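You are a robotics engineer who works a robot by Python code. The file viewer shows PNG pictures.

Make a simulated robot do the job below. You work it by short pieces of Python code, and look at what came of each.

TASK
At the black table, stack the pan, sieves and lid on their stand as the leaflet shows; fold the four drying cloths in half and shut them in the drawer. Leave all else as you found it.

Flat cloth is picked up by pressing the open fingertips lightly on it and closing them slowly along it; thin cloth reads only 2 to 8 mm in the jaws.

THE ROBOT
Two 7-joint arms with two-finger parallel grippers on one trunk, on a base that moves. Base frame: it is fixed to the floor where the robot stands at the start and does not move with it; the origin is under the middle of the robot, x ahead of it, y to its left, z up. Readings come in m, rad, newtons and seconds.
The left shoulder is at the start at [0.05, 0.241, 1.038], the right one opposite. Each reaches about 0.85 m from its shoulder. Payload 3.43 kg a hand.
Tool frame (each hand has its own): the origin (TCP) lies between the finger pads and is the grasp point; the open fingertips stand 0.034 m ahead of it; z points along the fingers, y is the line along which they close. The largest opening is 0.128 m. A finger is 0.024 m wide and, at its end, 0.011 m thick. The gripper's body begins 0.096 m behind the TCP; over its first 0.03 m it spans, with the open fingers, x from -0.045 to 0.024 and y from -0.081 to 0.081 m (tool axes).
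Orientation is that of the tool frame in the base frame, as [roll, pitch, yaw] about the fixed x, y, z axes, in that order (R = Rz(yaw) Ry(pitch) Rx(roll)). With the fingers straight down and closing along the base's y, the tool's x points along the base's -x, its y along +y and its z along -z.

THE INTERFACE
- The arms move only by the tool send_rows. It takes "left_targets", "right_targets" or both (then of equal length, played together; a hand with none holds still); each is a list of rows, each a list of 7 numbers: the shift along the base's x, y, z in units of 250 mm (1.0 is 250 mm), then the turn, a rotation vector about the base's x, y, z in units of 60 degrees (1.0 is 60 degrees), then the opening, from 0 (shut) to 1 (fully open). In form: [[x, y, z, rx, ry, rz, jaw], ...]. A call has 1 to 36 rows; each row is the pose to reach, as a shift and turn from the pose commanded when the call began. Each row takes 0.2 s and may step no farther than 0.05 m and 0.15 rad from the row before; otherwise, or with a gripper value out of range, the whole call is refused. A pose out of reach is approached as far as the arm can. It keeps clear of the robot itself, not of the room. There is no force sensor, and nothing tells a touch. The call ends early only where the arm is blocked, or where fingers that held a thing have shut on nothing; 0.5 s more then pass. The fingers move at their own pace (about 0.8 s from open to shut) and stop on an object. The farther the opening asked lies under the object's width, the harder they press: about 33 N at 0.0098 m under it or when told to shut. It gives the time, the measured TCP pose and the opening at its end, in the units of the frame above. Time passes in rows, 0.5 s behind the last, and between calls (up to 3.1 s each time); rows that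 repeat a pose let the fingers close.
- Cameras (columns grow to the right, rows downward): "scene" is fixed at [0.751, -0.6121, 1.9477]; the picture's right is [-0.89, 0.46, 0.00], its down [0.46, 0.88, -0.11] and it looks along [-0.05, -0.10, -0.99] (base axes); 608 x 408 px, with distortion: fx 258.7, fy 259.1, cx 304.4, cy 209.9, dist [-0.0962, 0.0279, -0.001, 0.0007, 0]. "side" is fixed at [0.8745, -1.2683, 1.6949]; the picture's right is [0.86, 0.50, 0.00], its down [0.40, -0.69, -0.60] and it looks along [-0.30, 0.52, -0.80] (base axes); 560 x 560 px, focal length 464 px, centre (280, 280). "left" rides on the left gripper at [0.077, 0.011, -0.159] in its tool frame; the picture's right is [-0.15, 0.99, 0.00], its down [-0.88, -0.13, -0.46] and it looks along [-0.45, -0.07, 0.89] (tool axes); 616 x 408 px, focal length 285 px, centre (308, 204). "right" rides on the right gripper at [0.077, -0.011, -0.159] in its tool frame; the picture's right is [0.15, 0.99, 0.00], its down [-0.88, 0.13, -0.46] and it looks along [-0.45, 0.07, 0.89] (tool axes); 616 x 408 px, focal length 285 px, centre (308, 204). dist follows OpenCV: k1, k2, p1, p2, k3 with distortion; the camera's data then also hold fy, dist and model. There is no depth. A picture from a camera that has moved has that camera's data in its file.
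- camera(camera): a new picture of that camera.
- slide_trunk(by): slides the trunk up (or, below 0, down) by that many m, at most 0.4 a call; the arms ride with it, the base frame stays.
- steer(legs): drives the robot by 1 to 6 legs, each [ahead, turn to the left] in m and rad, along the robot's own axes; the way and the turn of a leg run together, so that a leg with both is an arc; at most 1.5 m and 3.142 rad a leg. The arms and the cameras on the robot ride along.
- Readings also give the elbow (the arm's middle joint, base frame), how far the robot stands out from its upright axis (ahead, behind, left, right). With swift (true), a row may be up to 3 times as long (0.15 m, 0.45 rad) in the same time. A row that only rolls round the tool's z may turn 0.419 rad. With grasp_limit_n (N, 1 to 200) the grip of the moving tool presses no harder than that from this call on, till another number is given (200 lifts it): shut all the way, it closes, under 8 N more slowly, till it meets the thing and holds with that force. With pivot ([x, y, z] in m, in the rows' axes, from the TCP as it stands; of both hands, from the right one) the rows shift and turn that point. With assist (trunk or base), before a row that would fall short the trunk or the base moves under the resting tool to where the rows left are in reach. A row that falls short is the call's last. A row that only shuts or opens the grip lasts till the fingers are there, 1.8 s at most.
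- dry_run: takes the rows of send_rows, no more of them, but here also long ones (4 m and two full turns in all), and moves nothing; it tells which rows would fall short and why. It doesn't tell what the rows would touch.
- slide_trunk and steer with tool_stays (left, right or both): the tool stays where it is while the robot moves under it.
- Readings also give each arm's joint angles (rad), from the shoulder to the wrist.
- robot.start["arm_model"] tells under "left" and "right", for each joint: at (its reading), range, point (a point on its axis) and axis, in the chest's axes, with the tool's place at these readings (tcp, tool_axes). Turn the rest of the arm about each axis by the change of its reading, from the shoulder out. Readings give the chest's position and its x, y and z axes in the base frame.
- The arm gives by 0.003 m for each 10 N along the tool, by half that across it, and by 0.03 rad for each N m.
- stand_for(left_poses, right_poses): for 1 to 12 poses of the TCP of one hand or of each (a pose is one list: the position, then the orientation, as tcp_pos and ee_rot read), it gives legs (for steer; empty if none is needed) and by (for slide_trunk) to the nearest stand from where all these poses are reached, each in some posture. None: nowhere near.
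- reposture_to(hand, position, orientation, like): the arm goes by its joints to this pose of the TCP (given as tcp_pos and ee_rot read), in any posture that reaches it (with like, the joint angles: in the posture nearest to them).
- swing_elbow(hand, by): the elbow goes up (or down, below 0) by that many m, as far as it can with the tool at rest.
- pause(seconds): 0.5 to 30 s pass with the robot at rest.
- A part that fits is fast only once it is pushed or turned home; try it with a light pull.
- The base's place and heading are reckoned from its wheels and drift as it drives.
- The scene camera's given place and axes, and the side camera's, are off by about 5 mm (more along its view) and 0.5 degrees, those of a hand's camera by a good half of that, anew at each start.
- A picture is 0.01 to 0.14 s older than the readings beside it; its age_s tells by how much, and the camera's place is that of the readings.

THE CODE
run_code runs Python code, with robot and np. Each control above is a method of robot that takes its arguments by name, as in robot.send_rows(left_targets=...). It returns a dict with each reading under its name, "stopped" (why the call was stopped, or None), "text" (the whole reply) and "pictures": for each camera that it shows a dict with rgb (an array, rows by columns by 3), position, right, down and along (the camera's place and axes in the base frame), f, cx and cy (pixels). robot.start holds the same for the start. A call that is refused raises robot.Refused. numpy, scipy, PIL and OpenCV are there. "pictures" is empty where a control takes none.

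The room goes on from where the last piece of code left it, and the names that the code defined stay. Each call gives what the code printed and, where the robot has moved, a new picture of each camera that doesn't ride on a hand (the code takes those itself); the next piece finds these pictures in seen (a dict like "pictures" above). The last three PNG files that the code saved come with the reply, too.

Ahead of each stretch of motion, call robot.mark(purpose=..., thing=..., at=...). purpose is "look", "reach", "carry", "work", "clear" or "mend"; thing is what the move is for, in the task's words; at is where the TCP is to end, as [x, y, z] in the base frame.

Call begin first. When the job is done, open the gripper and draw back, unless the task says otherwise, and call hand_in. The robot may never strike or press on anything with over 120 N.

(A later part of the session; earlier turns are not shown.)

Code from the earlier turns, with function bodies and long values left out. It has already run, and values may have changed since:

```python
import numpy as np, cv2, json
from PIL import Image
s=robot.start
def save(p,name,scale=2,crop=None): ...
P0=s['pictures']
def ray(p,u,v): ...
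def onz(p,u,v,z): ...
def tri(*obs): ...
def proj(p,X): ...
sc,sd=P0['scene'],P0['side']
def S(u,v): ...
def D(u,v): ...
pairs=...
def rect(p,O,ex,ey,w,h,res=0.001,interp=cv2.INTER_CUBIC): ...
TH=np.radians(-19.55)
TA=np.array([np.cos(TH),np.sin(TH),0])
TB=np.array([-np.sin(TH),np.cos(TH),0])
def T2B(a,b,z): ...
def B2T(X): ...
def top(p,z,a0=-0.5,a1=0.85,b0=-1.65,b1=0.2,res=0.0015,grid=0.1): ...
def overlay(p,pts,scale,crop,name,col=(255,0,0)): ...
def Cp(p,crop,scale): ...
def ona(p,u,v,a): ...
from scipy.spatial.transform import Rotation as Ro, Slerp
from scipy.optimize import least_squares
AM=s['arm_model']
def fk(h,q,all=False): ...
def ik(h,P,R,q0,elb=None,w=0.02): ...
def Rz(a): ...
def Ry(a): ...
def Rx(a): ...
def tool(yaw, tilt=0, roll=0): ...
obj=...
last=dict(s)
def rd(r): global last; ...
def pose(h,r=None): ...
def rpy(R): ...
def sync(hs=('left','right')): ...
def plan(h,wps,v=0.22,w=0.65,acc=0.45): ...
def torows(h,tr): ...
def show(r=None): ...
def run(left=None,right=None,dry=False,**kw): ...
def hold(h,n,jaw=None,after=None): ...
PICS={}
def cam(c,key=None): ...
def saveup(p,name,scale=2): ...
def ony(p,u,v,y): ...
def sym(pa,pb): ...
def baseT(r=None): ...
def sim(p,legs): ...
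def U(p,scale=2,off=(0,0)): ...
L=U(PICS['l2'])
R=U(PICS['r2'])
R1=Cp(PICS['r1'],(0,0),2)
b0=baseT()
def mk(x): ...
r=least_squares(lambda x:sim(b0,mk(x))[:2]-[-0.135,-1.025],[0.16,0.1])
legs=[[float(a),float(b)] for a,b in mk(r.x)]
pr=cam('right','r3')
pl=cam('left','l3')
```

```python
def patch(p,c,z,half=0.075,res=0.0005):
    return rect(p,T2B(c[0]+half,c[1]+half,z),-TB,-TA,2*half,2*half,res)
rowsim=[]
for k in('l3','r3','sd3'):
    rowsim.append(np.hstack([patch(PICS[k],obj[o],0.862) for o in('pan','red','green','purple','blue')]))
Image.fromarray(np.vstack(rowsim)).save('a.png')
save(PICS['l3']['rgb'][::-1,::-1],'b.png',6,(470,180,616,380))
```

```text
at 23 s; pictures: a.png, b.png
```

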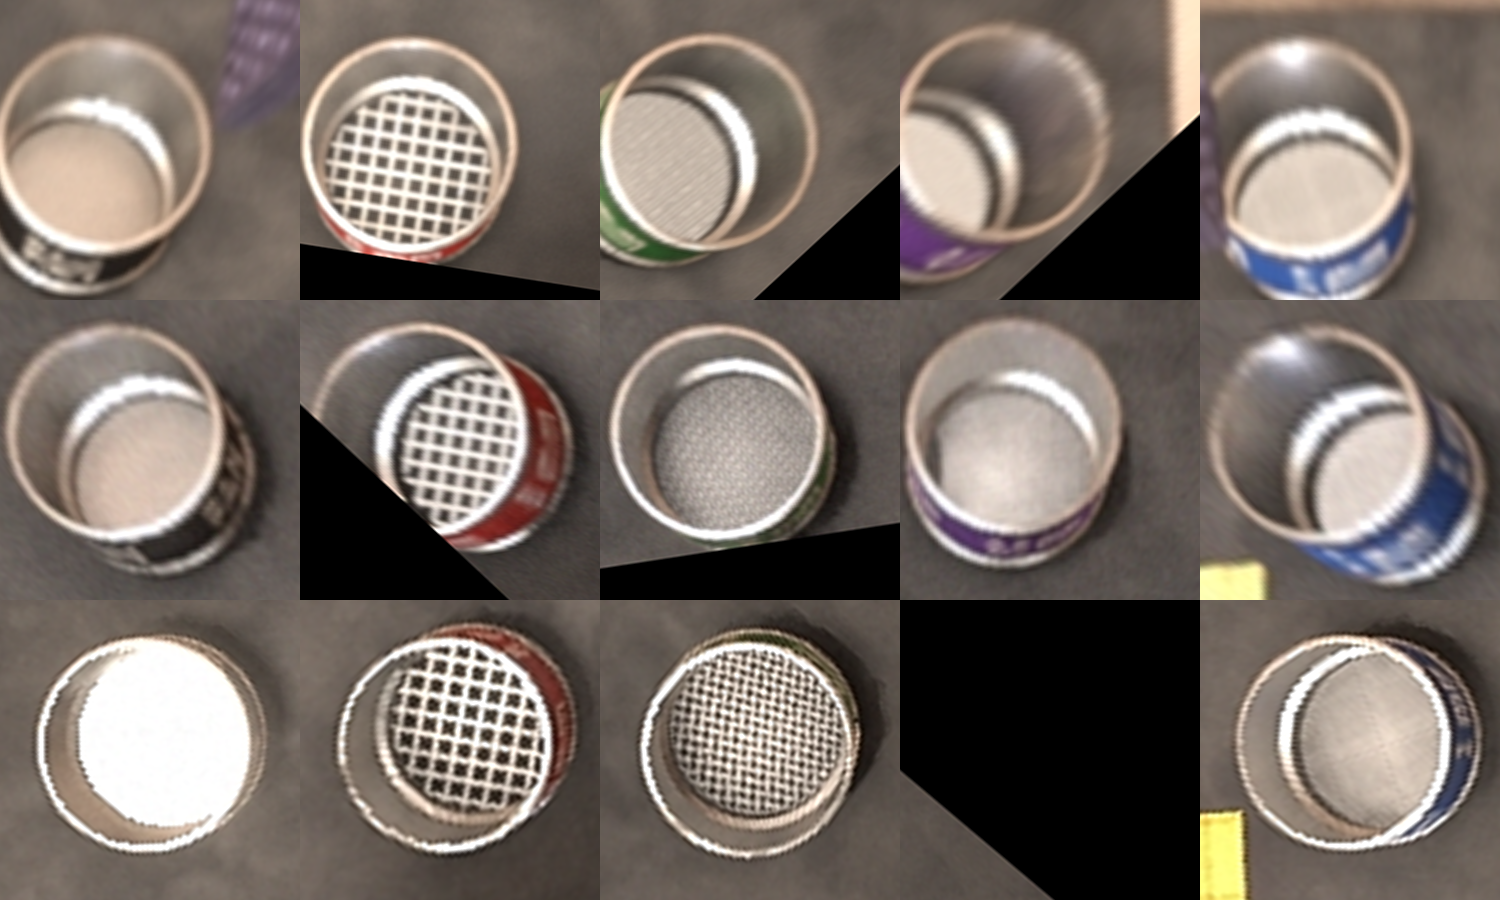

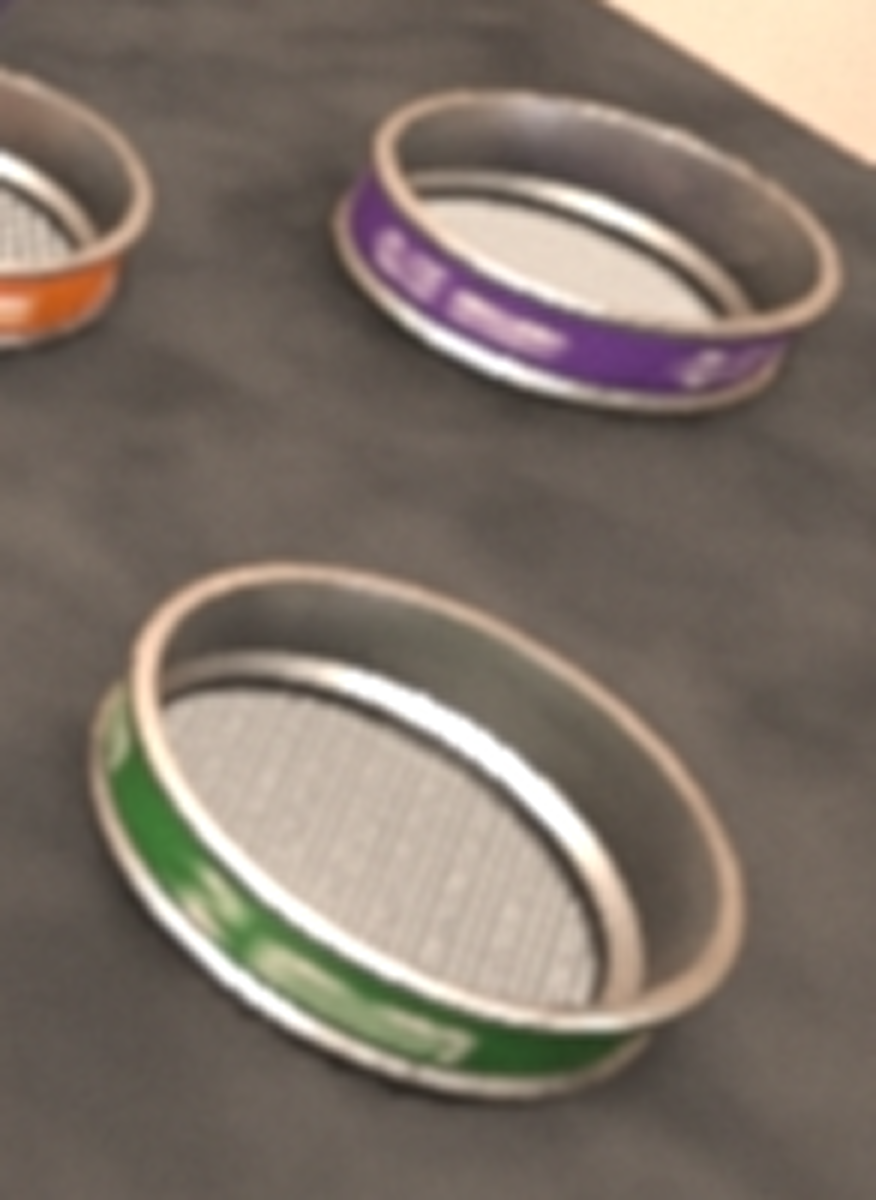

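```python
from scipy.ndimage import map_coordinates, gaussian_filter1d
def gray(p):
    if 'g' not in p: p['g']=p['rgb'].astype(float).mean(2)
    return p['g']
def samp(p,X):
    q=proj(p,X.reshape(-1,3));H,W=p['rgb'].shape[:2]
    v=map_coordinates(gray(p),[q[:,1],q[:,0]],order=1,cval=np.nan)
    return v.reshape(X.shape[:-1])
def findrim(p,c,r=0.0515,search=0.025,n=72,w=0.0035,E=None,band=0.003):
    """c base-frame centre guess. returns centre, radius, pixel points"""
    e1,e2=(np.array([1.,0,0]),np.array([0,1.,0])) if E is None else E
    th=np.arange(n)*2*np.pi/n;dirs=np.cos(th)[:,None]*e1+np.sin(th)[:,None]*e2
    c=np.array(c,float)
    if search>0:
        g=np.arange(-search,search+1e-6,0.001);dx,dy=np.meshgrid(g,g);C=c+dx.reshape(-1,1)*e1+dy.reshape(-1,1)*e2
        f=lambda rr:samp(p,C[:,None,:]+rr*dirs[None])
        m=f(r);sc_=np.minimum(m-f(r-w*1.3),m-f(r+w*1.3));sc_=np.nan_to_num(np.clip(sc_,-5,25)).sum(1);c=C[np.argmax(sc_)]
    for it in range(3):
        rs=np.arange(-0.009,0.00901,0.00025)
        prof=samp(p,c+(r+rs)[None,:,None]*dirs[:,None,:])
        k=int(round(w/0.00025));pts=[]
        for i in range(n):
            pr_=prof[i]
            if np.isnan(pr_).any(): continue
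            pr_=gaussian_filter1d(pr_,2.5)
            sco=pr_[k:-k]-0.5*(pr_[:-2*k]+pr_[2*k:]);rr=rs[k:-k];ok=np.abs(rr)<=band
            j=np.argmax(np.where(ok,sco,-1e9))
            if abs(rr[j])>=band-1e-6: continue
            if min(pr_[k+j]-pr_[j],pr_[k+j]-pr_[j+2*k])<8: continue
            pts.append(c+(r+rr[j])*dirs[i])
        pts=np.array(pts)
        if len(pts)<8: return None
        res=least_squares(lambda x:(np.linalg.norm(pts-c-x[0]*e1-x[1]*e2,axis=1)-x[2])*1000,[0,0,r],loss='cauchy',f_scale=0.5)
        c=c+res.x[0]*e1+res.x[1]*e2;r=res.x[2]
    good=np.abs(res.fun)<1.0
    return c,r,proj(p,pts[good]),float(np.std(res.fun[good]))
PICS['sd0']=sd;PICS['sc0']=sc;PICS['l0']=P0['left'];PICS['r0']=P0['right']
for k,h in(('l0','left'),('r0','right')): PICS[k]['tcp'],PICS[k]['R']=pose(h,s)
RIM={}
for k,names in {'l3':['pan','red','green','purple','blue','orange'],'r3':['pan','red','green','purple','blue','orange'],'sd0':['pan','red','green','blue'],'sc0':['pan','red','green','purple','blue','orange'],'l2':['red','pan','blue'],'r1':['red','blue']}.items():
    for o in names:
        off=np.array([0.004,0.018]) if k in('l3','r3','l2') else np.zeros(2)
        f=findrim(PICS[k],T2B(*(np.array(obj[o])+off),0.862),search=0.015,w=0.0035 if k not in('sc0','l2','r1') else 0.005)
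        if f is None: print(k,o,None);continue
        RIM[k,o]=f[2];print(k,o,B2T(f[0]),round(f[1],4),len(f[2]),round(f[3],2))
```

```text
l3 pan [ 0.5467 -0.9478  0.862 ] 0.0517 62 0.28
l3 red [ 0.3887 -0.8235  0.862 ] 0.0514 61 0.27
l3 green [ 0.3937 -1.119   0.862 ] 0.0518 72 0.29
l3 purple [ 0.5464 -1.3019  0.862 ] 0.0514 35 0.28
l3 blue [ 0.6076 -0.7319  0.862 ] 0.0518 39 0.32
l3 orange [ 0.6035 -1.1384  0.862 ] 0.0512 36 0.5
r3 pan [ 0.5528 -0.9543  0.862 ] 0.0515 66 0.34
r3 red [ 0.3958 -0.8283  0.862 ] 0.0514 42 0.31
r3 green [ 0.3993 -1.1235  0.862 ] 0.0513 66 0.25
r3 purple [ 0.5498 -1.3085  0.862 ] 0.0514 29 0.22
r3 blue [ 0.6148 -0.7398  0.862 ] 0.0514 38 0.25
r3 orange [ 0.6086 -1.1453  0.862 ] 0.0513 65 0.34
sd0 pan [ 0.5467 -0.9689  0.862 ] 0.0519 41 0.24
sd0 red [ 0.3886 -0.8411  0.862 ] 0.0517 60 0.29
sd0 green [ 0.3901 -1.1386  0.862 ] 0.0516 68 0.36
sd0 blue [ 0.6107 -0.7522  0.862 ] 0.0517 68 0.3
sc0 pan [ 0.5358 -0.9625  0.862 ] 0.0497 22 0.39
sc0 red [ 0.3867 -0.8466  0.862 ] 0.0517 35 0.42
sc0 green [ 0.3882 -1.1439  0.862 ] 0.051 32 0.54
sc0 purple [ 0.5317 -1.314   0.862 ] 0.0504 19 0.42
sc0 blue [ 0.6072 -0.7569  0.862 ] 0.051 50 0.54
sc0 orange [ 0.5992 -1.1658  0.862 ] 0.0503 29 0.35
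l2 red [ 0.3892 -0.8278  0.862 ] 0.0518 52 0.35
l2 pan [ 0.5473 -0.9531  0.862 ] 0.052 33 0.31
l2 blue [ 0.6095 -0.7368  0.862 ] 0.0516 33 0.27
r1 red [ 0.384 -0.849  0.862] 0.0518 31 0.46
r1 blue [ 0.6058 -0.7628  0.862 ] 0.0517 37 0.38
at 23 s; pictures: none, as the robot has not moved
```

```python
def crop(p,c,half,scale,pts=None):
    x0,y0=int(c[0]-half),int(c[1]-half)
    im=cv2.resize(np.ascontiguousarray(p['rgb'][y0:y0+2*half,x0:x0+2*half]),None,fx=scale,fy=scale,interpolation=cv2.INTER_CUBIC)
    im=(255*(im/255.)**0.7).astype(np.uint8)
    if pts is not None:
        for q in pts: cv2.circle(im,(int((q[0]-x0+.5)*scale),int((q[1]-y0+.5)*scale)),2,(255,0,0),-1)
    return im,(x0,y0)
ims=[]
for k,cs in(('l0',[(210,190),(405,165)]),('r0',[(210,165),(400,195)]),('l2',[(210,190),(405,165)]),('r3',[(210,165),(400,195)])):
    p=PICS[k];T=np.array([[x,y,0.034] for x in(-.012,.012) for y in(-.064,.064,-.075,.075)])
    q=proj(p,p['tcp']+T@p['R'].T)
    if k in('l0','r0'): print(k,np.round(q,1).tolist())
    row=[]
    for c in cs:
        im,o=crop(p,c,25,8,q);row.append(im);print(k,o)
    ims.append(np.hstack(row))
Image.fromarray(np.vstack([np.hstack(ims[:2]),np.hstack(ims[2:])])).save('a.png')
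```

```text
l0 [[227.8, 205.1], [397.8, 182.7], [213.8, 206.9], [413.1, 180.7], [218.8, 175.9], [397.7, 151.0], [204.1, 178.0], [413.8, 148.8]]
l0 (185, 165)
l0 (380, 140)
r0 [[218.3, 181.8], [387.6, 204.9], [203.1, 179.8], [401.5, 206.8], [218.5, 150.3], [396.7, 175.8], [202.5, 148.0], [411.3, 177.9]]
r0 (185, 140)
r0 (375, 170)
l2 (185, 165)
l2 (380, 140)
r3 (185, 140)
r3 (375, 170)
at 23 s; pictures: a.png
```

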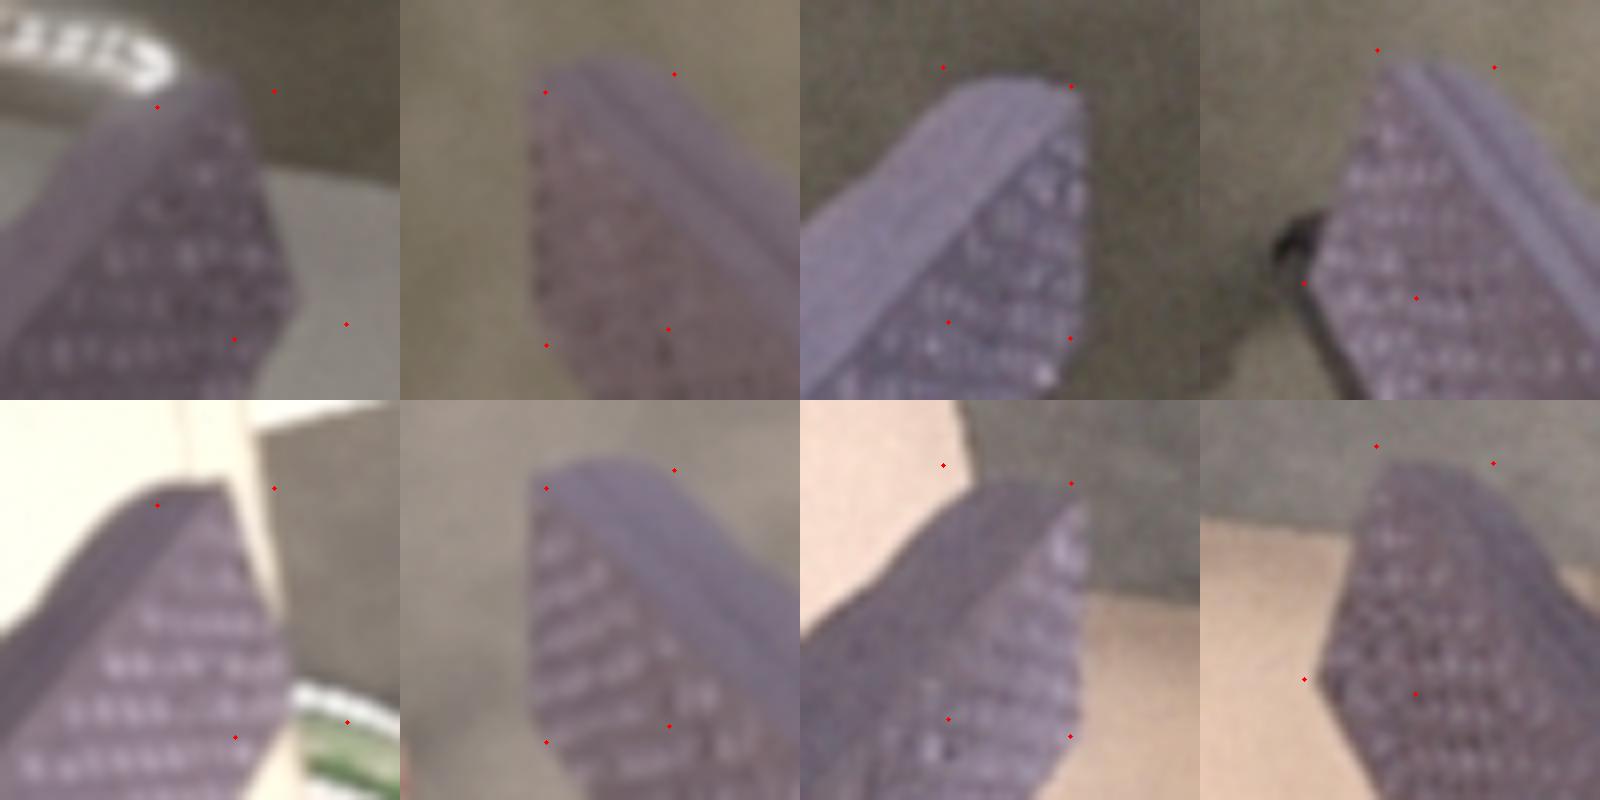

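```python
HAND={'l':'left','r':'right'}
STA={'l0':0,'r0':0,'l1':0,'r1':0,'l2':2,'r2':2}   # others: station 3 (world)
PT={}  # (pic,name)->(u,v)
def addpt(k,name,o): PT[k,name]=np.array(o[1:],float)
nm={'blue near-right':'b_nr','blue near-left':'b_nl','blue far-left':'b_fl','blue far right':'b_fr','white nr':'w_nr','white nl':'w_nl','white fl':'w_fl','white fr':'w_fr','yellow nr':'y_nr','yellow nl':'y_nl','yellow fl':'y_fl','yellow fr':'y_fr','green nr':'g_nr','green nl':'g_nl','stand nl':'s_nl','stand fl':'s_fl'}
for k,n in nm.items(): addpt('sc0',n,S(*pairs[k][0]));addpt('sd0',n,D(*pairs[k][1]))
addpt('sc0','s_nr',S(521,441));addpt('sc0','s_fr',S(415,455));addpt('sc0','g_fl',S(272,1096));addpt('sc0','g_fr',S(251,901));addpt('sc0','t_fr',S(70,186))
addpt('sd0','s_nr',D(452,582));addpt('sd0','s_fr',D(541,669));addpt('sd0','t_nl',D(908,233))
R1=Cp(PICS['r1'],(0,0),2)
for n,uv in {'t_nl':(938,272),'b_nl':(581,120),'b_fr':(206,185),'b_fl':(478,304),'y_nr':(217,224),'y_nl':(476,321),'y_fl':(430,430),'y_fr':(222,366),'w_nr':(630,139),'w_nl':(866,268),'w_fl':(719,399),'w_fr':(525,319),'g_nr':(522,340),'g_nl':(706,415),'g_fl':(615,490),'g_fr':(456,436),'s_fl':(76,116)}.items(): addpt('r1',n,R1(*uv))
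L=U(PICS['l2']);R=U(PICS['r2'])
for n,uv in {'s_nl':(459,750),'s_nr':(735,684),'s_fl':(461,548),'s_fr':(668,507),'b_fr':(355,557),'y_nr':(356,518),'y_nl':(14,587),'y_fl':(140,407),'g_fr':(100,416)}.items(): addpt('l2',n,L(*uv))
for n,uv in {'s_fl':(101,511),'s_nr':(176,678),'t_fr':(737,343),'b_fr':(43,491),'y_nr':(72,461),'y_fl':(23,332)}.items(): addpt('r2',n,R(*uv))
L=U(PICS['l3']);R=U(PICS['r3'])
for n,uv in {'y_fr':(407,543),'y_fl':(56,602),'t_fr':(1101,335)}.items(): addpt('l3',n,L(*uv))
addpt('r3','y_fr',R(86,494))
L=Cp(PICS['l0'],(0,0),2);addpt('l0','b_nl',L(215,478));addpt('l0','w_nr',L(385,507))
GF={'left':{'tip':[(212.75,174.5),(222.0,201.75),(395.6,149.25),(395.75,178.5)],'scr':[(171,638),(346,620),(808,571),(1013,549)]},
    'right':{'tip':[(220.5,150.75),(220,179.25),(397.5,177.0),(388.4,204.5)],'scr':[(238,546),(427,568),(853,615),(1016,633)]}}
for k in [('sc0','pan'),('sc0','purple')]: RIM.pop(k,None)
CIRC={}  # (pic,circle name)->pixel pts
for (k,o),v in RIM.items(): CIRC[k,o]=v
def camcorr(p,k,V):
    q={a:p[a] for a in p if a not in('position','right','down','along')}
    M=np.column_stack([p['right'],p['down'],p['along']]);U_,_,Vt=np.linalg.svd(M);M=U_@Vt;o=np.array(p['position'],float)
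    d=V[k[:2] if k[0]=='s' else k[0]]
    o=o+M@d[:3];M=M@Ro.from_rotvec(d[3:]).as_matrix()
    st=0 if k[0]=='s' else STA.get(k,3)
    if st!=3:
        e=V['st%d'%st];c=np.array([0.6,-0.7,0]);Rr=Rz(e[2]);o=Rr@(o-c)+c+[e[0],e[1],0];M=Rr@M
    q['position']=o;q['right'],q['down'],q['along']=M.T
    return q
def rays(p,uv):
    uv=np.atleast_2d(uv).astype(float)
    if p.get('dist') is not None:
        K=np.array([[p['f'],0,p['cx']],[0,p['fy'],p['cy']],[0,0,1]]);xy=cv2.undistortPoints(uv.reshape(-1,1,2),K,np.array(p['dist']))[:,0]
    else: xy=(uv-[p['cx'],p['cy']])/p['f']
    return p['along']+xy[:,:1]*p['right']+xy[:,1:]*p['down']
V={c:np.zeros(6) for c in('sc','sd','l','r')};V.update(st0=np.array([0.01,0.02,0.]),st2=np.zeros(3),zt=np.array([0.826]),zs=np.array([0.843]),zr=np.array([0.862]),rr=np.array([0.0515]),gt=np.array([0.011,0.064,0.034]),gs=np.array([0.022,0.03,0.053,-0.09]))
for (k,n),uv in PT.items():
    if 'p_'+n not in V: V['p_'+n]=onz(PICS[k],*uv,0.83)[:2]
for o in('pan','red','green','purple','blue','orange'): V['c_'+o]=T2B(obj[o][0]+.005,obj[o][1]+.02,0)[:2]
EXTRA=[]
def resid(V,rep=False):
    C={k:camcorr(PICS[k],k,V) for k in {a for a,b in PT}|{a for a,b in CIRC}|{'l3','r3'}};out={}
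    for (k,n),uv in PT.items():
        z=V['zs'][0] if n[0]=='s' else V['zt'][0]+(0.001 if n[0]!='t' else 0)
        out['pt',k,n]=(proj(C[k],np.r_[V['p_'+n],z])[0]-uv)/0.7
    for (k,o),uv in CIRC.items():
        p=C[k];d=rays(p,uv);c=V['c_'+o];z=V['zr'][0] if len(c)==2 else c[2];r=c[3] if len(c)==4 else V['rr'][0]
        t=(z-p['position'][2])/d[:,2];X=p['position']+d*t[:,None]
        out['c',k,o]=(np.linalg.norm(X[:,:2]-c[:2],axis=1)-r)/t*p['f']/0.35*np.sqrt(6/len(uv))
    for h in('left','right'):
        k=h[0]+'3';p=C[k];x,y,z=V['gt'];T=np.array([[x,-y,z],[-x,-y,z],[x,y,z],[-x,y,z]])
        out['tip',h]=((proj(p,p['tcp']+T@p['R'].T)-GF[h]['tip'])/0.5).ravel()
        x,y1,y2,z=V['gs'];T=np.array([[x,-y2,z],[x,-y1,z],[x,y1,z],[x,y2,z]])
        out['scr',h]=((proj(p,p['tcp']+T@p['R'].T)-(np.array(GF[h]['scr'])/2-.25))/0.7).ravel()
    for c in('sc','sd'): out['pr',c]=V[c]/[.004,.004,.007,.007,.007,.007]
    for c in('l','r'): out['pr',c]=V[c]/[.0025,.0025,.004,.005,.005,.005]
    out['pr','gt']=(V['gt']-[.011,.064,.034])/[.002,.0005,.001];out['pr','gs']=(V['gs']-[0.022,0.03,0.053,-0.09])/.02
    out['pr','st0']=V['st0']/.03;out['pr','st2']=V['st2']/.01
    for f in EXTRA: out.update(f(V,C))
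    return out if rep else np.concatenate(list(out.values()))
def solve():
    global V
    keys=list(V);sz=np.cumsum([0]+[len(V[k]) for k in keys])
    un=lambda x:{k:x[sz[i]:sz[i+1]] for i,k in enumerate(keys)}
    r=least_squares(lambda x:resid(un(x)),np.concatenate([V[k] for k in keys]),loss='soft_l1',x_scale=0.01)
    V=un(r.x);sd_=un(np.sqrt(np.diag(np.linalg.inv(r.jac.T@r.jac))))
    for k in keys:
        if k[:2]=='c_': print(k,B2T(np.r_[V[k][:2],0])[:2],V[k][2:],'+-',sd_[k])
        elif k[:2]!='p_': print(k,V[k],'+-',sd_[k])
    for k,v in resid(V,True).items():
        if np.sqrt(np.mean(v**2))>1.3*(0.5 if k[0]=='c' else 1): print('  big',k,np.round(v,1) if len(v)<9 else np.sqrt(np.mean(v**2)))
solve()
print({n[2:]:np.round(B2T(np.r_[v,0])[:2],4).tolist() for n,v in V.items() if n[:2]=='p_'})
```

```text
sc [-0.0005 -0.0014 -0.0019 -0.0004 -0.0064  0.0046] +- [0.0035 0.0031 0.0022 0.0026 0.0032 0.002 ]
sd [-0.0029  0.0097 -0.009  -0.001  -0.0023  0.001 ] +- [0.0028 0.0026 0.0024 0.0019 0.0023 0.002 ]
l [ 0.0034  0.0013  0.0047  0.0002 -0.0029 -0.0006] +- [0.0003 0.0005 0.0016 0.0011 0.0012 0.0009]
r [-0.0026 -0.0004 -0.0002 -0.0011  0.0074 -0.0029] +- [0.0002 0.0005 0.0016 0.0011 0.001  0.0009]
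st0 [0.0092 0.0243 0.0136] +- [0.0014 0.0017 0.0018]
st2 [-0.0032  0.0053  0.0041] +- [0.0007 0.0007 0.0017]
zt [0.8151] +- [0.0015]
zs [0.8315] +- [0.0016]
zr [0.8556] +- [0.0013]
rr [0.0522] +- [0.0001]
gt [0.011  0.0639 0.0341] +- [0.0002 0.0004 0.0009]
gs [ 0.0212  0.0295  0.0537 -0.1021] +- [0.0008 0.0005 0.0008 0.0015]
c_pan [ 0.5557 -0.9483] [] +- [0.0011 0.0005]
c_red [ 0.3953 -0.8217] [] +- [0.001  0.0005]
c_green [ 0.4004 -1.1218] [] +- [0.0011 0.0005]
c_purple [ 0.5552 -1.3083] [] +- [0.0012 0.0006]
c_blue [ 0.6174 -0.7294] [] +- [0.0012 0.0007]
c_orange [ 0.6136 -1.1419] [] +- [0.0011 0.0006]
  big ('pt', 'sd0', 'w_nr') [ 1.9 -0.4]
  big ('pt', 'sd0', 's_fr') [-0.8  2.8]
  big ('pt', 'r1', 'w_nr') [0.7 3.1]
  big ('pt', 'l2', 'y_nr') [2.1 0.2]
  big ('pt', 'r2', 's_nr') [ 7.1 -0.2]
  big ('pt', 'r2', 't_fr') [0.3 1.9]
  big ('pt', 'l0', 'b_nl') [0.1 2.8]
  big ('pt', 'l0', 'w_nr') [-65.2 -10.5]
{'b_nr': [0.0243, -0.6507], 'b_nl': [0.0326, -0.3714], 'b_fl': [0.2861, -0.3841], 'b_fr': [0.2779, -0.6649], 'w_nr': [0.0303, -0.3235], 'w_nl': [0.0217, -0.0469], 'w_fl': [0.276, -0.0469], 'w_fr': [0.2813, -0.3267], 'y_nr': [0.3246, -0.657], 'y_nl': [0.3145, -0.3776], 'y_fl': [0.5708, -0.3699], 'y_fr': [0.5797, -0.6532], 'g_nr': [0.3128, -0.3179], 'g_nl': [0.3164, -0.0387], 's_nl': [0.0933, -0.7617], 's_fl': [0.2505, -0.7602], 's_nr': [0.0956, -0.9412], 's_fr': [0.2521, -0.9376], 'g_fl': [0.5731, -0.0467], 'g_fr': [0.5678, -0.3284], 't_fr': [0.7478, -1.4619], 't_nl': [-0.0112, 0.021]}
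at 23 s; pictures: none, as the robot has not moved
```

```python
for k in [('l0','w_nr'),('r2','s_nr'),('sd0','s_fr'),('r1','w_nr')]: PT.pop(k,None)
def cc(k): return camcorr(PICS[k],k,V)
def O(k,o): return (cc(k),o[1],o[2])
R=U(PICS['r2']);L=U(PICS['l2'])
etl=tri(O('sc0',S(438,360)),O('sd0',D(465,533)),O('r2',R(201,342)));etr=tri(O('sc0',S(368,53)),O('r2',R(786,371)))
ebl=tri(O('r2',R(220,727)),O('l2',L(836,712)),O('sc0',S(529,404)))
print(B2T(etl[0]),etl[1],B2T(etr[0]),etr[1],B2T(ebl[0]),ebl[1])
ETL,ETR,EBL=etl[0],etr[0],ebl[0]
EAS=np.array([ETL+u*(ETR-ETL)+v*(EBL-ETL) for u in np.linspace(0,1,41) for v in np.linspace(0,1,31)])
print('lid knob',B2T(tri(O('sc0',S(290,201)),O('sd0',D(238,1073)),O('r3',U(PICS['r3'])(749,794)))[0]))
def chest(r=None):
    r=r or last;return np.array(r['chest position']),np.array(r['chest axes']).T
def jac(h,q):
    p,R=fk(h,q);J=np.zeros((6,7))
    for i in range(7):
        d=q.copy();d[i]+=1e-5;p2,R2=fk(h,d);J[:3,i]=(p2-p)/1e-5;J[3:,i]=Ro.from_matrix(R2@R.T).as_rotvec()/1e-5
    return J
def simarm(h,tr,q=None,obst=None,verbose=True):
    c,M=chest();q=np.array(last[h+'_joint angles']) if q is None else q.copy();res=[];obst=EAS if obst is None else obst
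    for P,R,j in tr:
        Pl,Rl=M.T@(P-c),M.T@R
        for it in range(8):
            p,r=fk(h,q);e=np.r_[Pl-p,Ro.from_matrix(Rl@r.T).as_rotvec()];J=jac(h,q)
            dq=J.T@np.linalg.solve(J@J.T+1e-5*np.eye(6),e);q=q+dq*min(1,0.15/max(1e-9,np.abs(dq).max()))
        p,r,pts=fk(h,q,True);W=pts@M.T+c
        seg=lambda a,b,rad:min(np.linalg.norm(obst-(a+t*(b-a)),axis=1).min() for t in np.linspace(0,1,12))-rad
        sy=1 if h=='left' else -1
        dh=min(seg(P+R@[-.01,-.07,-.115],P+R@[-.01,.07,-.115],0.04),seg(W[5],P+R@[0,0,-.12],.048),seg(P+R@[.08,.011*sy,-.165],P+R@[.0,0,-.18],.025),seg(P+R@[0,.07,.03],P+R@[0,.075,-.1],.014),seg(P+R@[0,-.07,.03],P+R@[0,-.075,-.1],.014))
        res.append((min(seg(W[1],W[3],.058),seg(W[3],W[5],.052)),dh,np.linalg.norm(Pl-p)))
    res=np.array(res);lo,hi=np.array(AM[h]['range']).T
    if verbose: print(h,len(tr),'rows; arm clr %.3f hand clr %.3f err %.4f'%(res[:,0].min(),res[:,1].min(),res[:,2].max()),'q',np.round(q,2),'elbowT',np.round(B2T(W[3]),3),'lim margin %.2f'%np.minimum(q-lo,hi-q).min())
    return q
THD=np.degrees(TH)
def toolT(yaw,tilt=0,roll=0): return tool(yaw+THD,tilt,roll)
def grasp_pose(c,yaw,tilt,ztop,back=0.0):
    t=np.radians(tilt);R=toolT(yaw,tilt);f=Rz(np.radians(yaw+THD))[:,0]
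    low=0.034*np.cos(t)+0.011*np.sin(t);ahead=max(0,0.034*np.sin(t)-0.011*np.cos(t)-0.002)
    return np.r_[c[:2],ztop-0.026+low]-ahead*f-back*R[:,2],R
ZTOP=0.857
GR={'pan':('left',-15,25),'purple':('right',-4,22),'blue':('left',3,32),'green':('right',15,0),'orange':('right',8,31),'red':('left',-5,0)}
for o in('pan','purple'):
    h,yaw,tilt=GR[o];P,R=grasp_pose(V['c_'+o],yaw,tilt,ZTOP)
    simarm(h,plan(h,[(P-0.07*R[:,2],R),(P,R)]))
```

```text
[ 0.22   -0.9853  1.0794] [0.001  0.0012 0.0006] [ 0.2529 -1.4045  1.0808] [0.0018 0.0018] [ 0.0694 -0.9989  0.819 ] [0.0005 0.0014 0.0012]
lid knob [ 0.393  -1.3617  0.8466]
left 11 rows; arm clr 0.142 hand clr 0.143 err 0.0000 q [ 1.4   0.15 -1.8   0.82  1.39 -0.88  0.53] elbowT [ 0.222 -0.757  1.169] lim margin 0.56
right 12 rows; arm clr 0.006 hand clr 0.095 err 0.0000 q [ 1.32  0.49 -1.57  0.88  1.27 -1.    0.55] elbowT [ 0.19  -1.396  1.156] lim margin 0.84
at 23 s; pictures: none, as the robot has not moved
```

```python
c,M=chest();p,R=pose('right')
for el in(0.075,0.12,0.15,0.19):
    q,e=ik('right',M.T@(p-c),M.T@R,np.array(last['right_joint angles']),el,0.3);print(el,np.round(q,2))
    for tilt in(22,28):
        P,Rg=grasp_pose(V['c_purple'],-4,tilt,ZTOP)
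        simarm('right',plan('right',[(P-0.07*Rg[:,2],Rg),(P,Rg)]),q)
    P,Rg=grasp_pose(V['c_orange'],8,33,ZTOP)
    simarm('right',plan('right',[(P-0.07*Rg[:,2],Rg),(P,Rg)]),q)
```

```text
0.075 [ 1.9   0.85 -1.37  1.86  1.54 -1.71  1.  ]
right 12 rows; arm clr 0.007 hand clr 0.095 err 0.0000 q [ 1.32  0.49 -1.58  0.88  1.28 -1.    0.55] elbowT [ 0.19  -1.396  1.157] lim margin 0.84
right 12 rows; arm clr -0.001 hand clr 0.066 err 0.0000 q [ 1.31  0.58 -1.61  1.06  1.14 -0.91  0.72] elbowT [ 0.177 -1.42   1.156] lim margin 0.96
right 13 rows; arm clr -0.001 hand clr 0.091 err 0.0000 q [ 1.29  0.11 -1.57  0.59  1.17 -0.79  0.49] elbowT [ 0.215 -1.281  1.141] lim margin 0.51
0.12 [ 2.16  0.85 -1.7   1.86  1.67 -1.53  1.  ]
right 12 rows; arm clr 0.028 hand clr 0.095 err 0.0000 q [ 1.44  0.48 -1.87  0.88  1.5  -0.89  0.57] elbowT [ 0.198 -1.392  1.185] lim margin 0.70
right 12 rows; arm clr 0.021 hand clr 0.066 err 0.0000 q [ 1.46  0.55 -1.92  1.06  1.32 -0.78  0.78] elbowT [ 0.187 -1.415  1.189] lim margin 0.65
right 13 rows; arm clr 0.013 hand clr 0.091 err 0.0000 q [ 1.36  0.1  -1.82  0.59  1.39 -0.72  0.52] elbowT [ 0.219 -1.279  1.157] lim margin 0.50
0.15 [ 2.33  0.83 -1.92  1.86  1.75 -1.41  0.98]
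right 12 rows; arm clr 0.040 hand clr 0.095 err 0.0000 q [ 1.51  0.45 -2.04  0.88  1.64 -0.82  0.57] elbowT [ 0.202 -1.387  1.201] lim margin 0.52
right 12 rows; arm clr 0.034 hand clr 0.066 err 0.0000 q [ 1.54  0.52 -2.1   1.06  1.45 -0.7   0.8 ] elbowT [ 0.193 -1.406  1.209] lim margin 0.46
right 13 rows; arm clr 0.021 hand clr 0.091 err 0.0000 q [ 1.4   0.08 -1.97  0.59  1.53 -0.68  0.53] elbowT [ 0.221 -1.275  1.167] lim margin 0.49
0.19 [ 2.54  0.75 -2.19  1.86  1.89 -1.25  0.94]
right 12 rows; arm clr 0.052 hand clr 0.095 err 0.0000 q [ 1.58  0.41 -2.24  0.88  1.82 -0.74  0.55] elbowT [ 0.207 -1.376  1.218] lim margin 0.32
right 12 rows; arm clr 0.048 hand clr 0.066 err 0.0000 q [ 1.63  0.46 -2.32  1.06  1.61 -0.6   0.8 ] elbowT [ 0.201 -1.392  1.231] lim margin 0.25
right 13 rows; arm clr 0.030 hand clr 0.091 err 0.0000 q [ 1.45  0.06 -2.15  0.59  1.71 -0.62  0.53] elbowT [ 0.223 -1.269  1.178] lim margin 0.41
at 23 s; pictures: none, as the robot has not moved
```

```python
Pp,Rp=grasp_pose(V['c_pan'],-15,25,ZTOP);Pu,Ru=grasp_pose(V['c_purple'],-4,22,ZTOP)
robot.mark(purpose='reach',thing='purple sieve',at=Pu.tolist())
rd(robot.swing_elbow(hand='right',by=0.11));sync();show()
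tl_=plan('left',[(Pp-0.075*Rp[:,2],Rp)]);tr_=plan('right',[(Pu-0.075*Ru[:,2],Ru)])
simarm('left',tl_);simarm('right',tr_)
robot.mark(purpose='reach',thing='pan and purple sieve',at=Pp.tolist())
run(left=tl_,right=tr_);show()
pr=cam('right','r4');pl=cam('left','l4');cam('side','sd4');saveup(pr,'r.png');saveup(pl,'l.png')
```

```text
left T [ 0.3675 -0.8275  1.1005] rot [-179.9   24.8  160.1] gap 0.128 elbowT [ 0.122 -0.564  1.304] q [ 1.95  0.86 -1.73  2.    1.45 -1.4   1.15]
right T [ 0.3663 -1.2471  1.2   ] rot [179.8  25.1 160.4] gap 0.128 elbowT [ 0.064 -1.47   1.41 ] q [ 2.5   0.77 -2.14  1.86  1.86 -1.27  0.94]
t 24.6 stopped None base [0.2257, -0.7965, -0.346] chest [0.2281, -0.7971, 1.2271]
left 9 rows; arm clr 0.163 hand clr 0.139 err 0.0000 q [ 1.55  0.32 -1.8   1.17  1.36 -0.99  0.7 ] elbowT [ 0.218 -0.707  1.215] lim margin 0.72
right 10 rows; arm clr 0.097 hand clr 0.087 err 0.0000 q [ 1.79  0.54 -2.26  1.19  1.72 -0.82  0.71] elbowT [ 0.187 -1.413  1.275] lim margin 0.31
left T [ 0.5222 -0.9393  0.9344] rot [180.   25.2 145.6] gap 0.128 elbowT [ 0.218 -0.706  1.212] q [ 1.54  0.32 -1.78  1.18  1.34 -1.    0.71]
right T [ 0.5266 -1.3062  0.9361] rot [-179.8   21.9  156.6] gap 0.128 elbowT [ 0.185 -1.419  1.263] q [ 1.74  0.56 -2.16  1.18  1.65 -0.87  0.72]
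t 27.1 stopped None base [0.2257, -0.7965, -0.346] chest [0.2279, -0.7969, 1.2269]
at 27 s; pictures: scene, side, r.png, l.png
```

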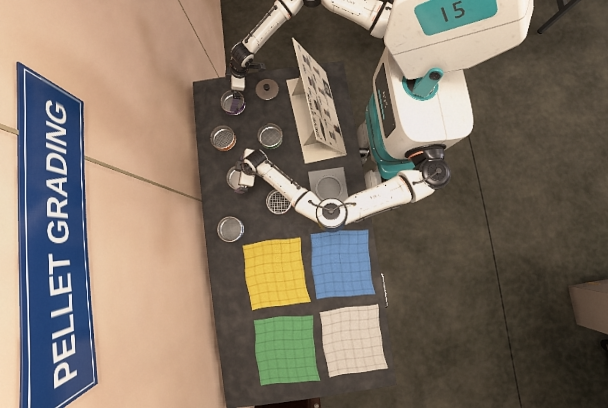

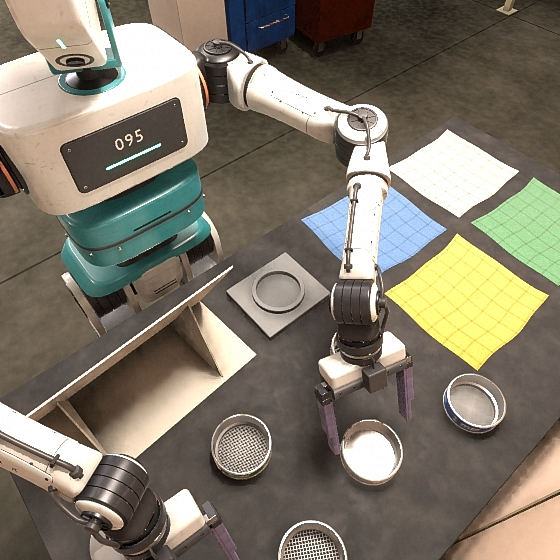

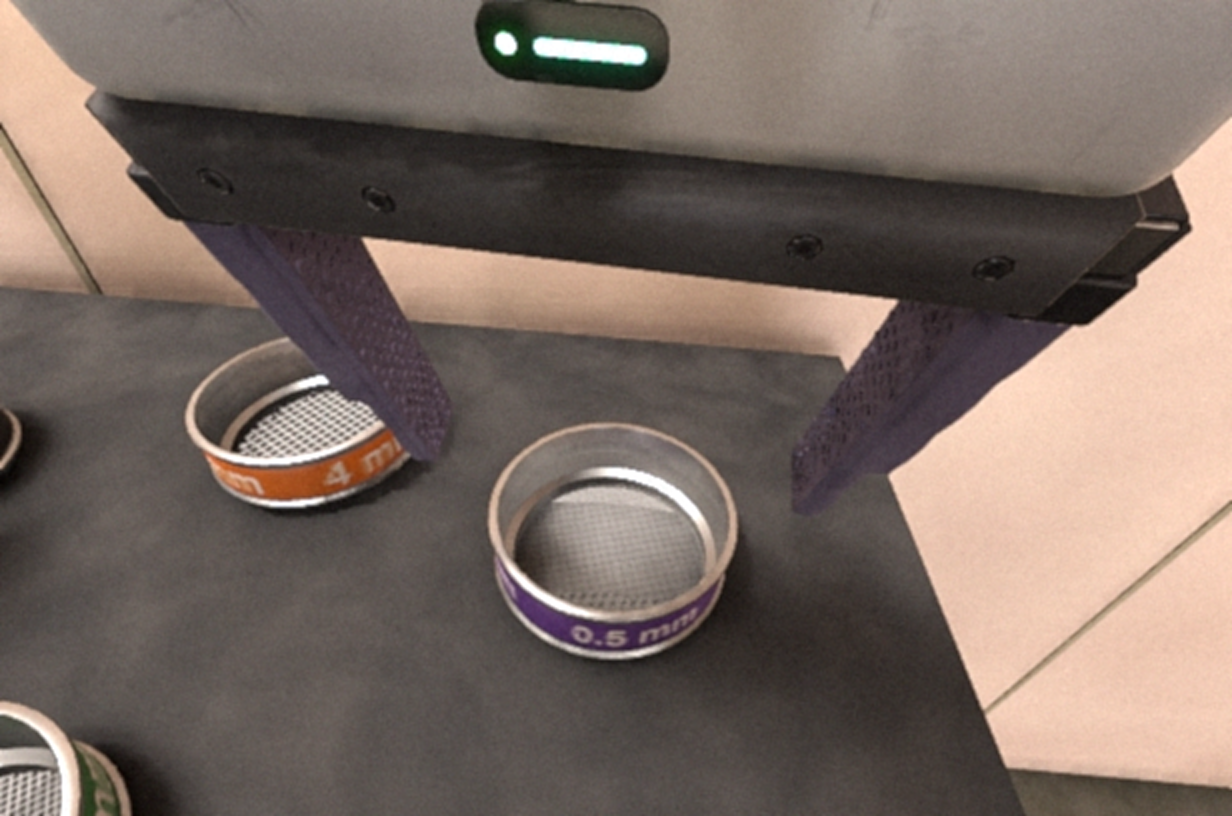

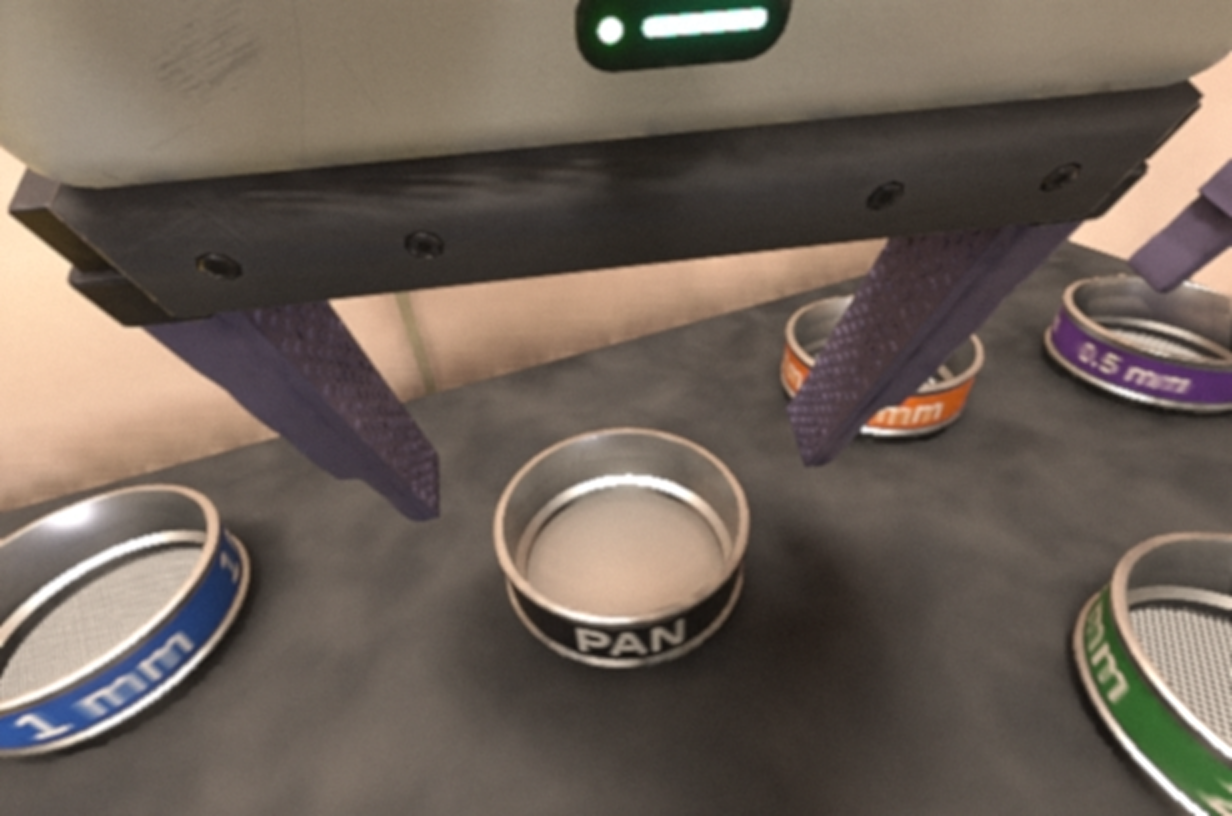

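```python
def addrim(k,o,c=None,**kw):
    c=np.r_[V['c_'+o],V['zr']][:3] if c is None else c
    f=findrim(cc(k),c,r=V['rr'][0],search=kw.pop('search',0.004),**kw)
    if f is None: print(k,o,None);return
    print(k,o,B2T(f[0]),'d(mm)',np.round((f[0]-c)*1000,1),round(f[1],4),len(f[2]),round(f[3],2));CIRC[k,o]=f[2]
for k,o in[('l4','pan'),('l4','blue'),('r4','purple'),('r4','orange'),('l4','purple'),('l4','green')]: addrim(k,o)
solve()
Image.fromarray(np.hstack([patch(cc(k),(0.173,-0.85),0.839,0.1) for k in('sd0','l2','r2','sc0')])).save('a.png')
save(PICS['l2']['rgb'][::-1,::-1],'b.png',7,(220,245,375,385))
```

```text
l4 pan [ 0.5565 -0.9485  0.8556] d(mm) [ 0.7 -0.5  0. ] 0.0529 59 0.22
l4 blue [ 0.6187 -0.7278  0.8556] d(mm) [1.8 1.1 0. ] 0.0529 40 0.18
r4 purple [ 0.5567 -1.3084  0.8556] d(mm) [ 1.4 -0.6  0. ] 0.0526 70 0.25
r4 orange [ 0.615  -1.1405  0.8556] d(mm) [1.8 0.9 0. ] 0.0524 43 0.34
l4 purple [ 0.5562 -1.3117  0.8556] d(mm) [-0.2 -3.6  0. ] 0.0525 20 0.26
l4 green [ 0.3995 -1.1234  0.8556] d(mm) [-1.5 -1.3  0. ] 0.0532 24 0.15
sc [ 0.0012  0.0002 -0.0014 -0.0005 -0.0059  0.0035] +- [0.0035 0.0029 0.0018 0.0024 0.0031 0.0018]
sd [-0.0003  0.0057 -0.0065 -0.0008 -0.0038  0.0007] +- [0.0023 0.002  0.0017 0.0018 0.0021 0.0019]
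l [ 0.0034  0.0013  0.0037 -0.0015 -0.0031 -0.002 ] +- [0.0002 0.0005 0.0011 0.0006 0.0007 0.0006]
r [-0.0027 -0.0006 -0.0014 -0.0033  0.009  -0.0029] +- [0.0002 0.0005 0.0011 0.0006 0.0007 0.0007]
st0 [0.0091 0.0208 0.014 ] +- [0.0011 0.0009 0.0017]
st2 [-0.0022  0.0046  0.005 ] +- [0.0005 0.0007 0.0016]
zt [0.8183] +- [0.0011]
zs [0.8346] +- [0.0014]
zr [0.8584] +- [0.0009]
rr [0.0522] +- [0.0001]
gt [0.011  0.0641 0.0336] +- [0.0002 0.0003 0.001 ]
gs [ 0.0217  0.0296  0.0538 -0.1031] +- [0.0008 0.0004 0.0008 0.0014]
c_pan [ 0.5543 -0.948 ] [] +- [0.0006 0.0004]
c_red [ 0.3941 -0.8222] [] +- [0.0007 0.0004]
c_green [ 0.3995 -1.1211] [] +- [0.0006 0.0004]
c_purple [ 0.5545 -1.308 ] [] +- [0.0005 0.0004]
c_blue [ 0.6153 -0.7299] [] +- [0.0007 0.0006]
c_orange [ 0.6125 -1.1414] [] +- [0.0006 0.0004]
  big ('pt', 'l2', 'y_nr') [2.5 0.4]
  big ('pt', 'r2', 'y_fl') [-2.4 -0. ]
  big ('pt', 'l0', 'b_nl') [-0.2  2.7]
  big ('c', 'l4', 'purple') 0.7088037825218662
at 27 s; pictures: a.png, b.png
```

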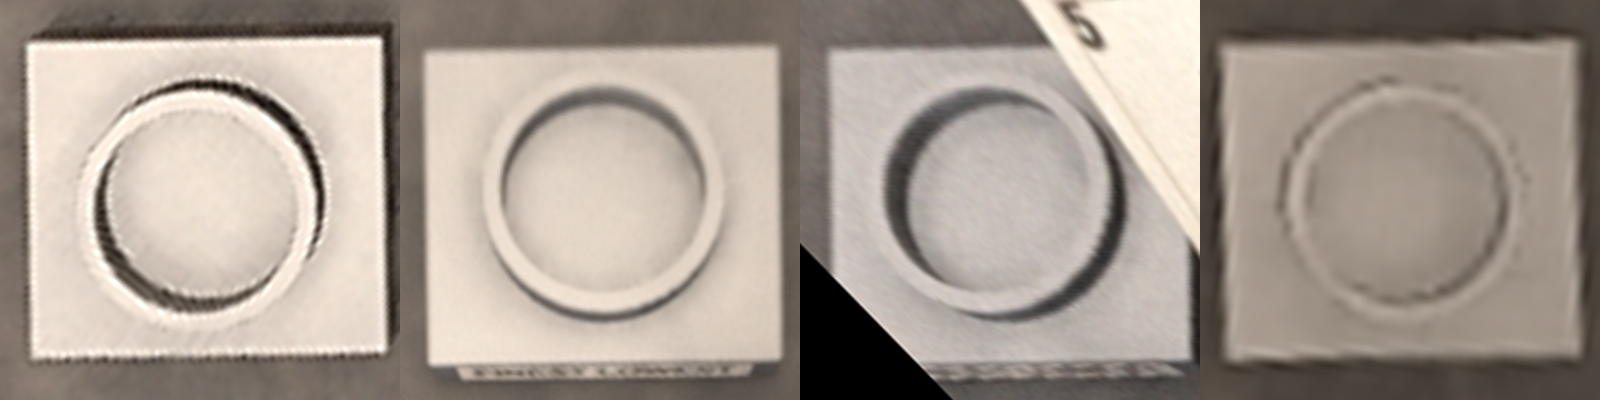

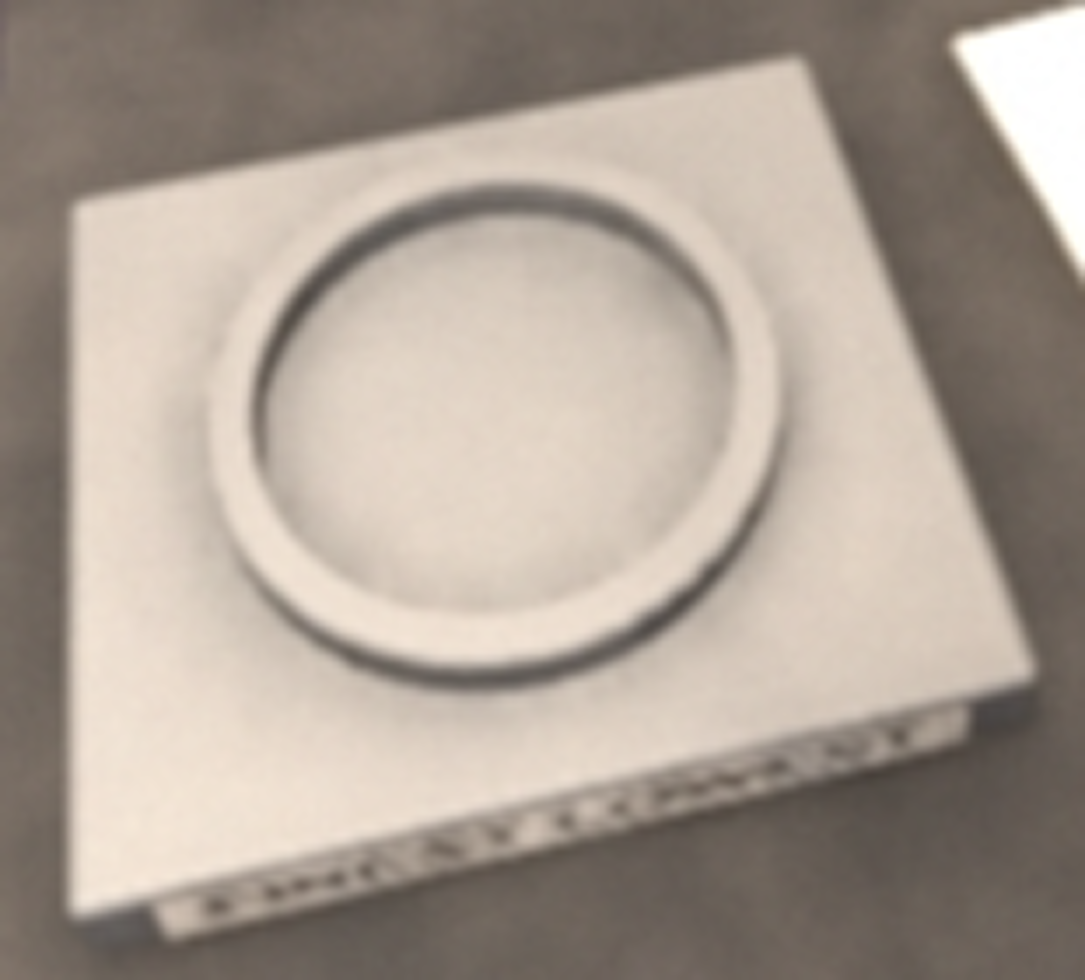

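```python
ZTOP=0.859
Pp,Rp=grasp_pose(V['c_pan'],-15,25,ZTOP);Pu,Ru=grasp_pose(V['c_purple'],-4,22,ZTOP)
sync()
tl_=plan('left',[(Pp,Rp,1,0.12)]);tr_=plan('right',[(Pu,Ru,1,0.12)])
simarm('left',tl_);simarm('right',tr_)
JG=0.76
tl_+=hold('left',1,after=tl_)+hold('left',3,JG,tl_);tr_+=hold('right',1,after=tr_)+hold('right',3,JG,tr_)
robot.mark(purpose='reach',thing='pan and purple sieve',at=Pp.tolist())
run(left=tl_,right=tr_);show();print(B2T(Pp),B2T(Pu))
pr=cam('right','r5');pl=cam('left','l5');saveup(pr,'r.png');saveup(pl,'l.png')
```

```text
left 5 rows; arm clr 0.143 hand clr 0.172 err 0.0000 q [ 1.39  0.16 -1.78  0.84  1.37 -0.89  0.54] elbowT [ 0.221 -0.754  1.169] lim margin 0.57
right 5 rows; arm clr 0.046 hand clr 0.125 err 0.0000 q [ 1.55  0.44 -2.12  0.89  1.7  -0.79  0.57] elbowT [ 0.203 -1.384  1.209] lim margin 0.44
left T [ 0.5519 -0.9467  0.8683] rot [-180.    25.   145.1] gap 0.1071 elbowT [ 0.22  -0.754  1.169] q [ 1.39  0.16 -1.78  0.83  1.37 -0.88  0.53]
right T [ 0.554  -1.3078  0.8686] rot [-179.8   21.9  156.5] gap 0.1073 elbowT [ 0.203 -1.384  1.208] q [ 1.53  0.44 -2.1   0.88  1.68 -0.8   0.57]
t 29.9 stopped None base [0.2257, -0.7965, -0.346] chest [0.2279, -0.797, 1.2293]
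[ 0.5519 -0.9473  0.8685] [ 0.554  -1.3079  0.8686]
at 30 s; pictures: scene, side, r.png, l.png
```

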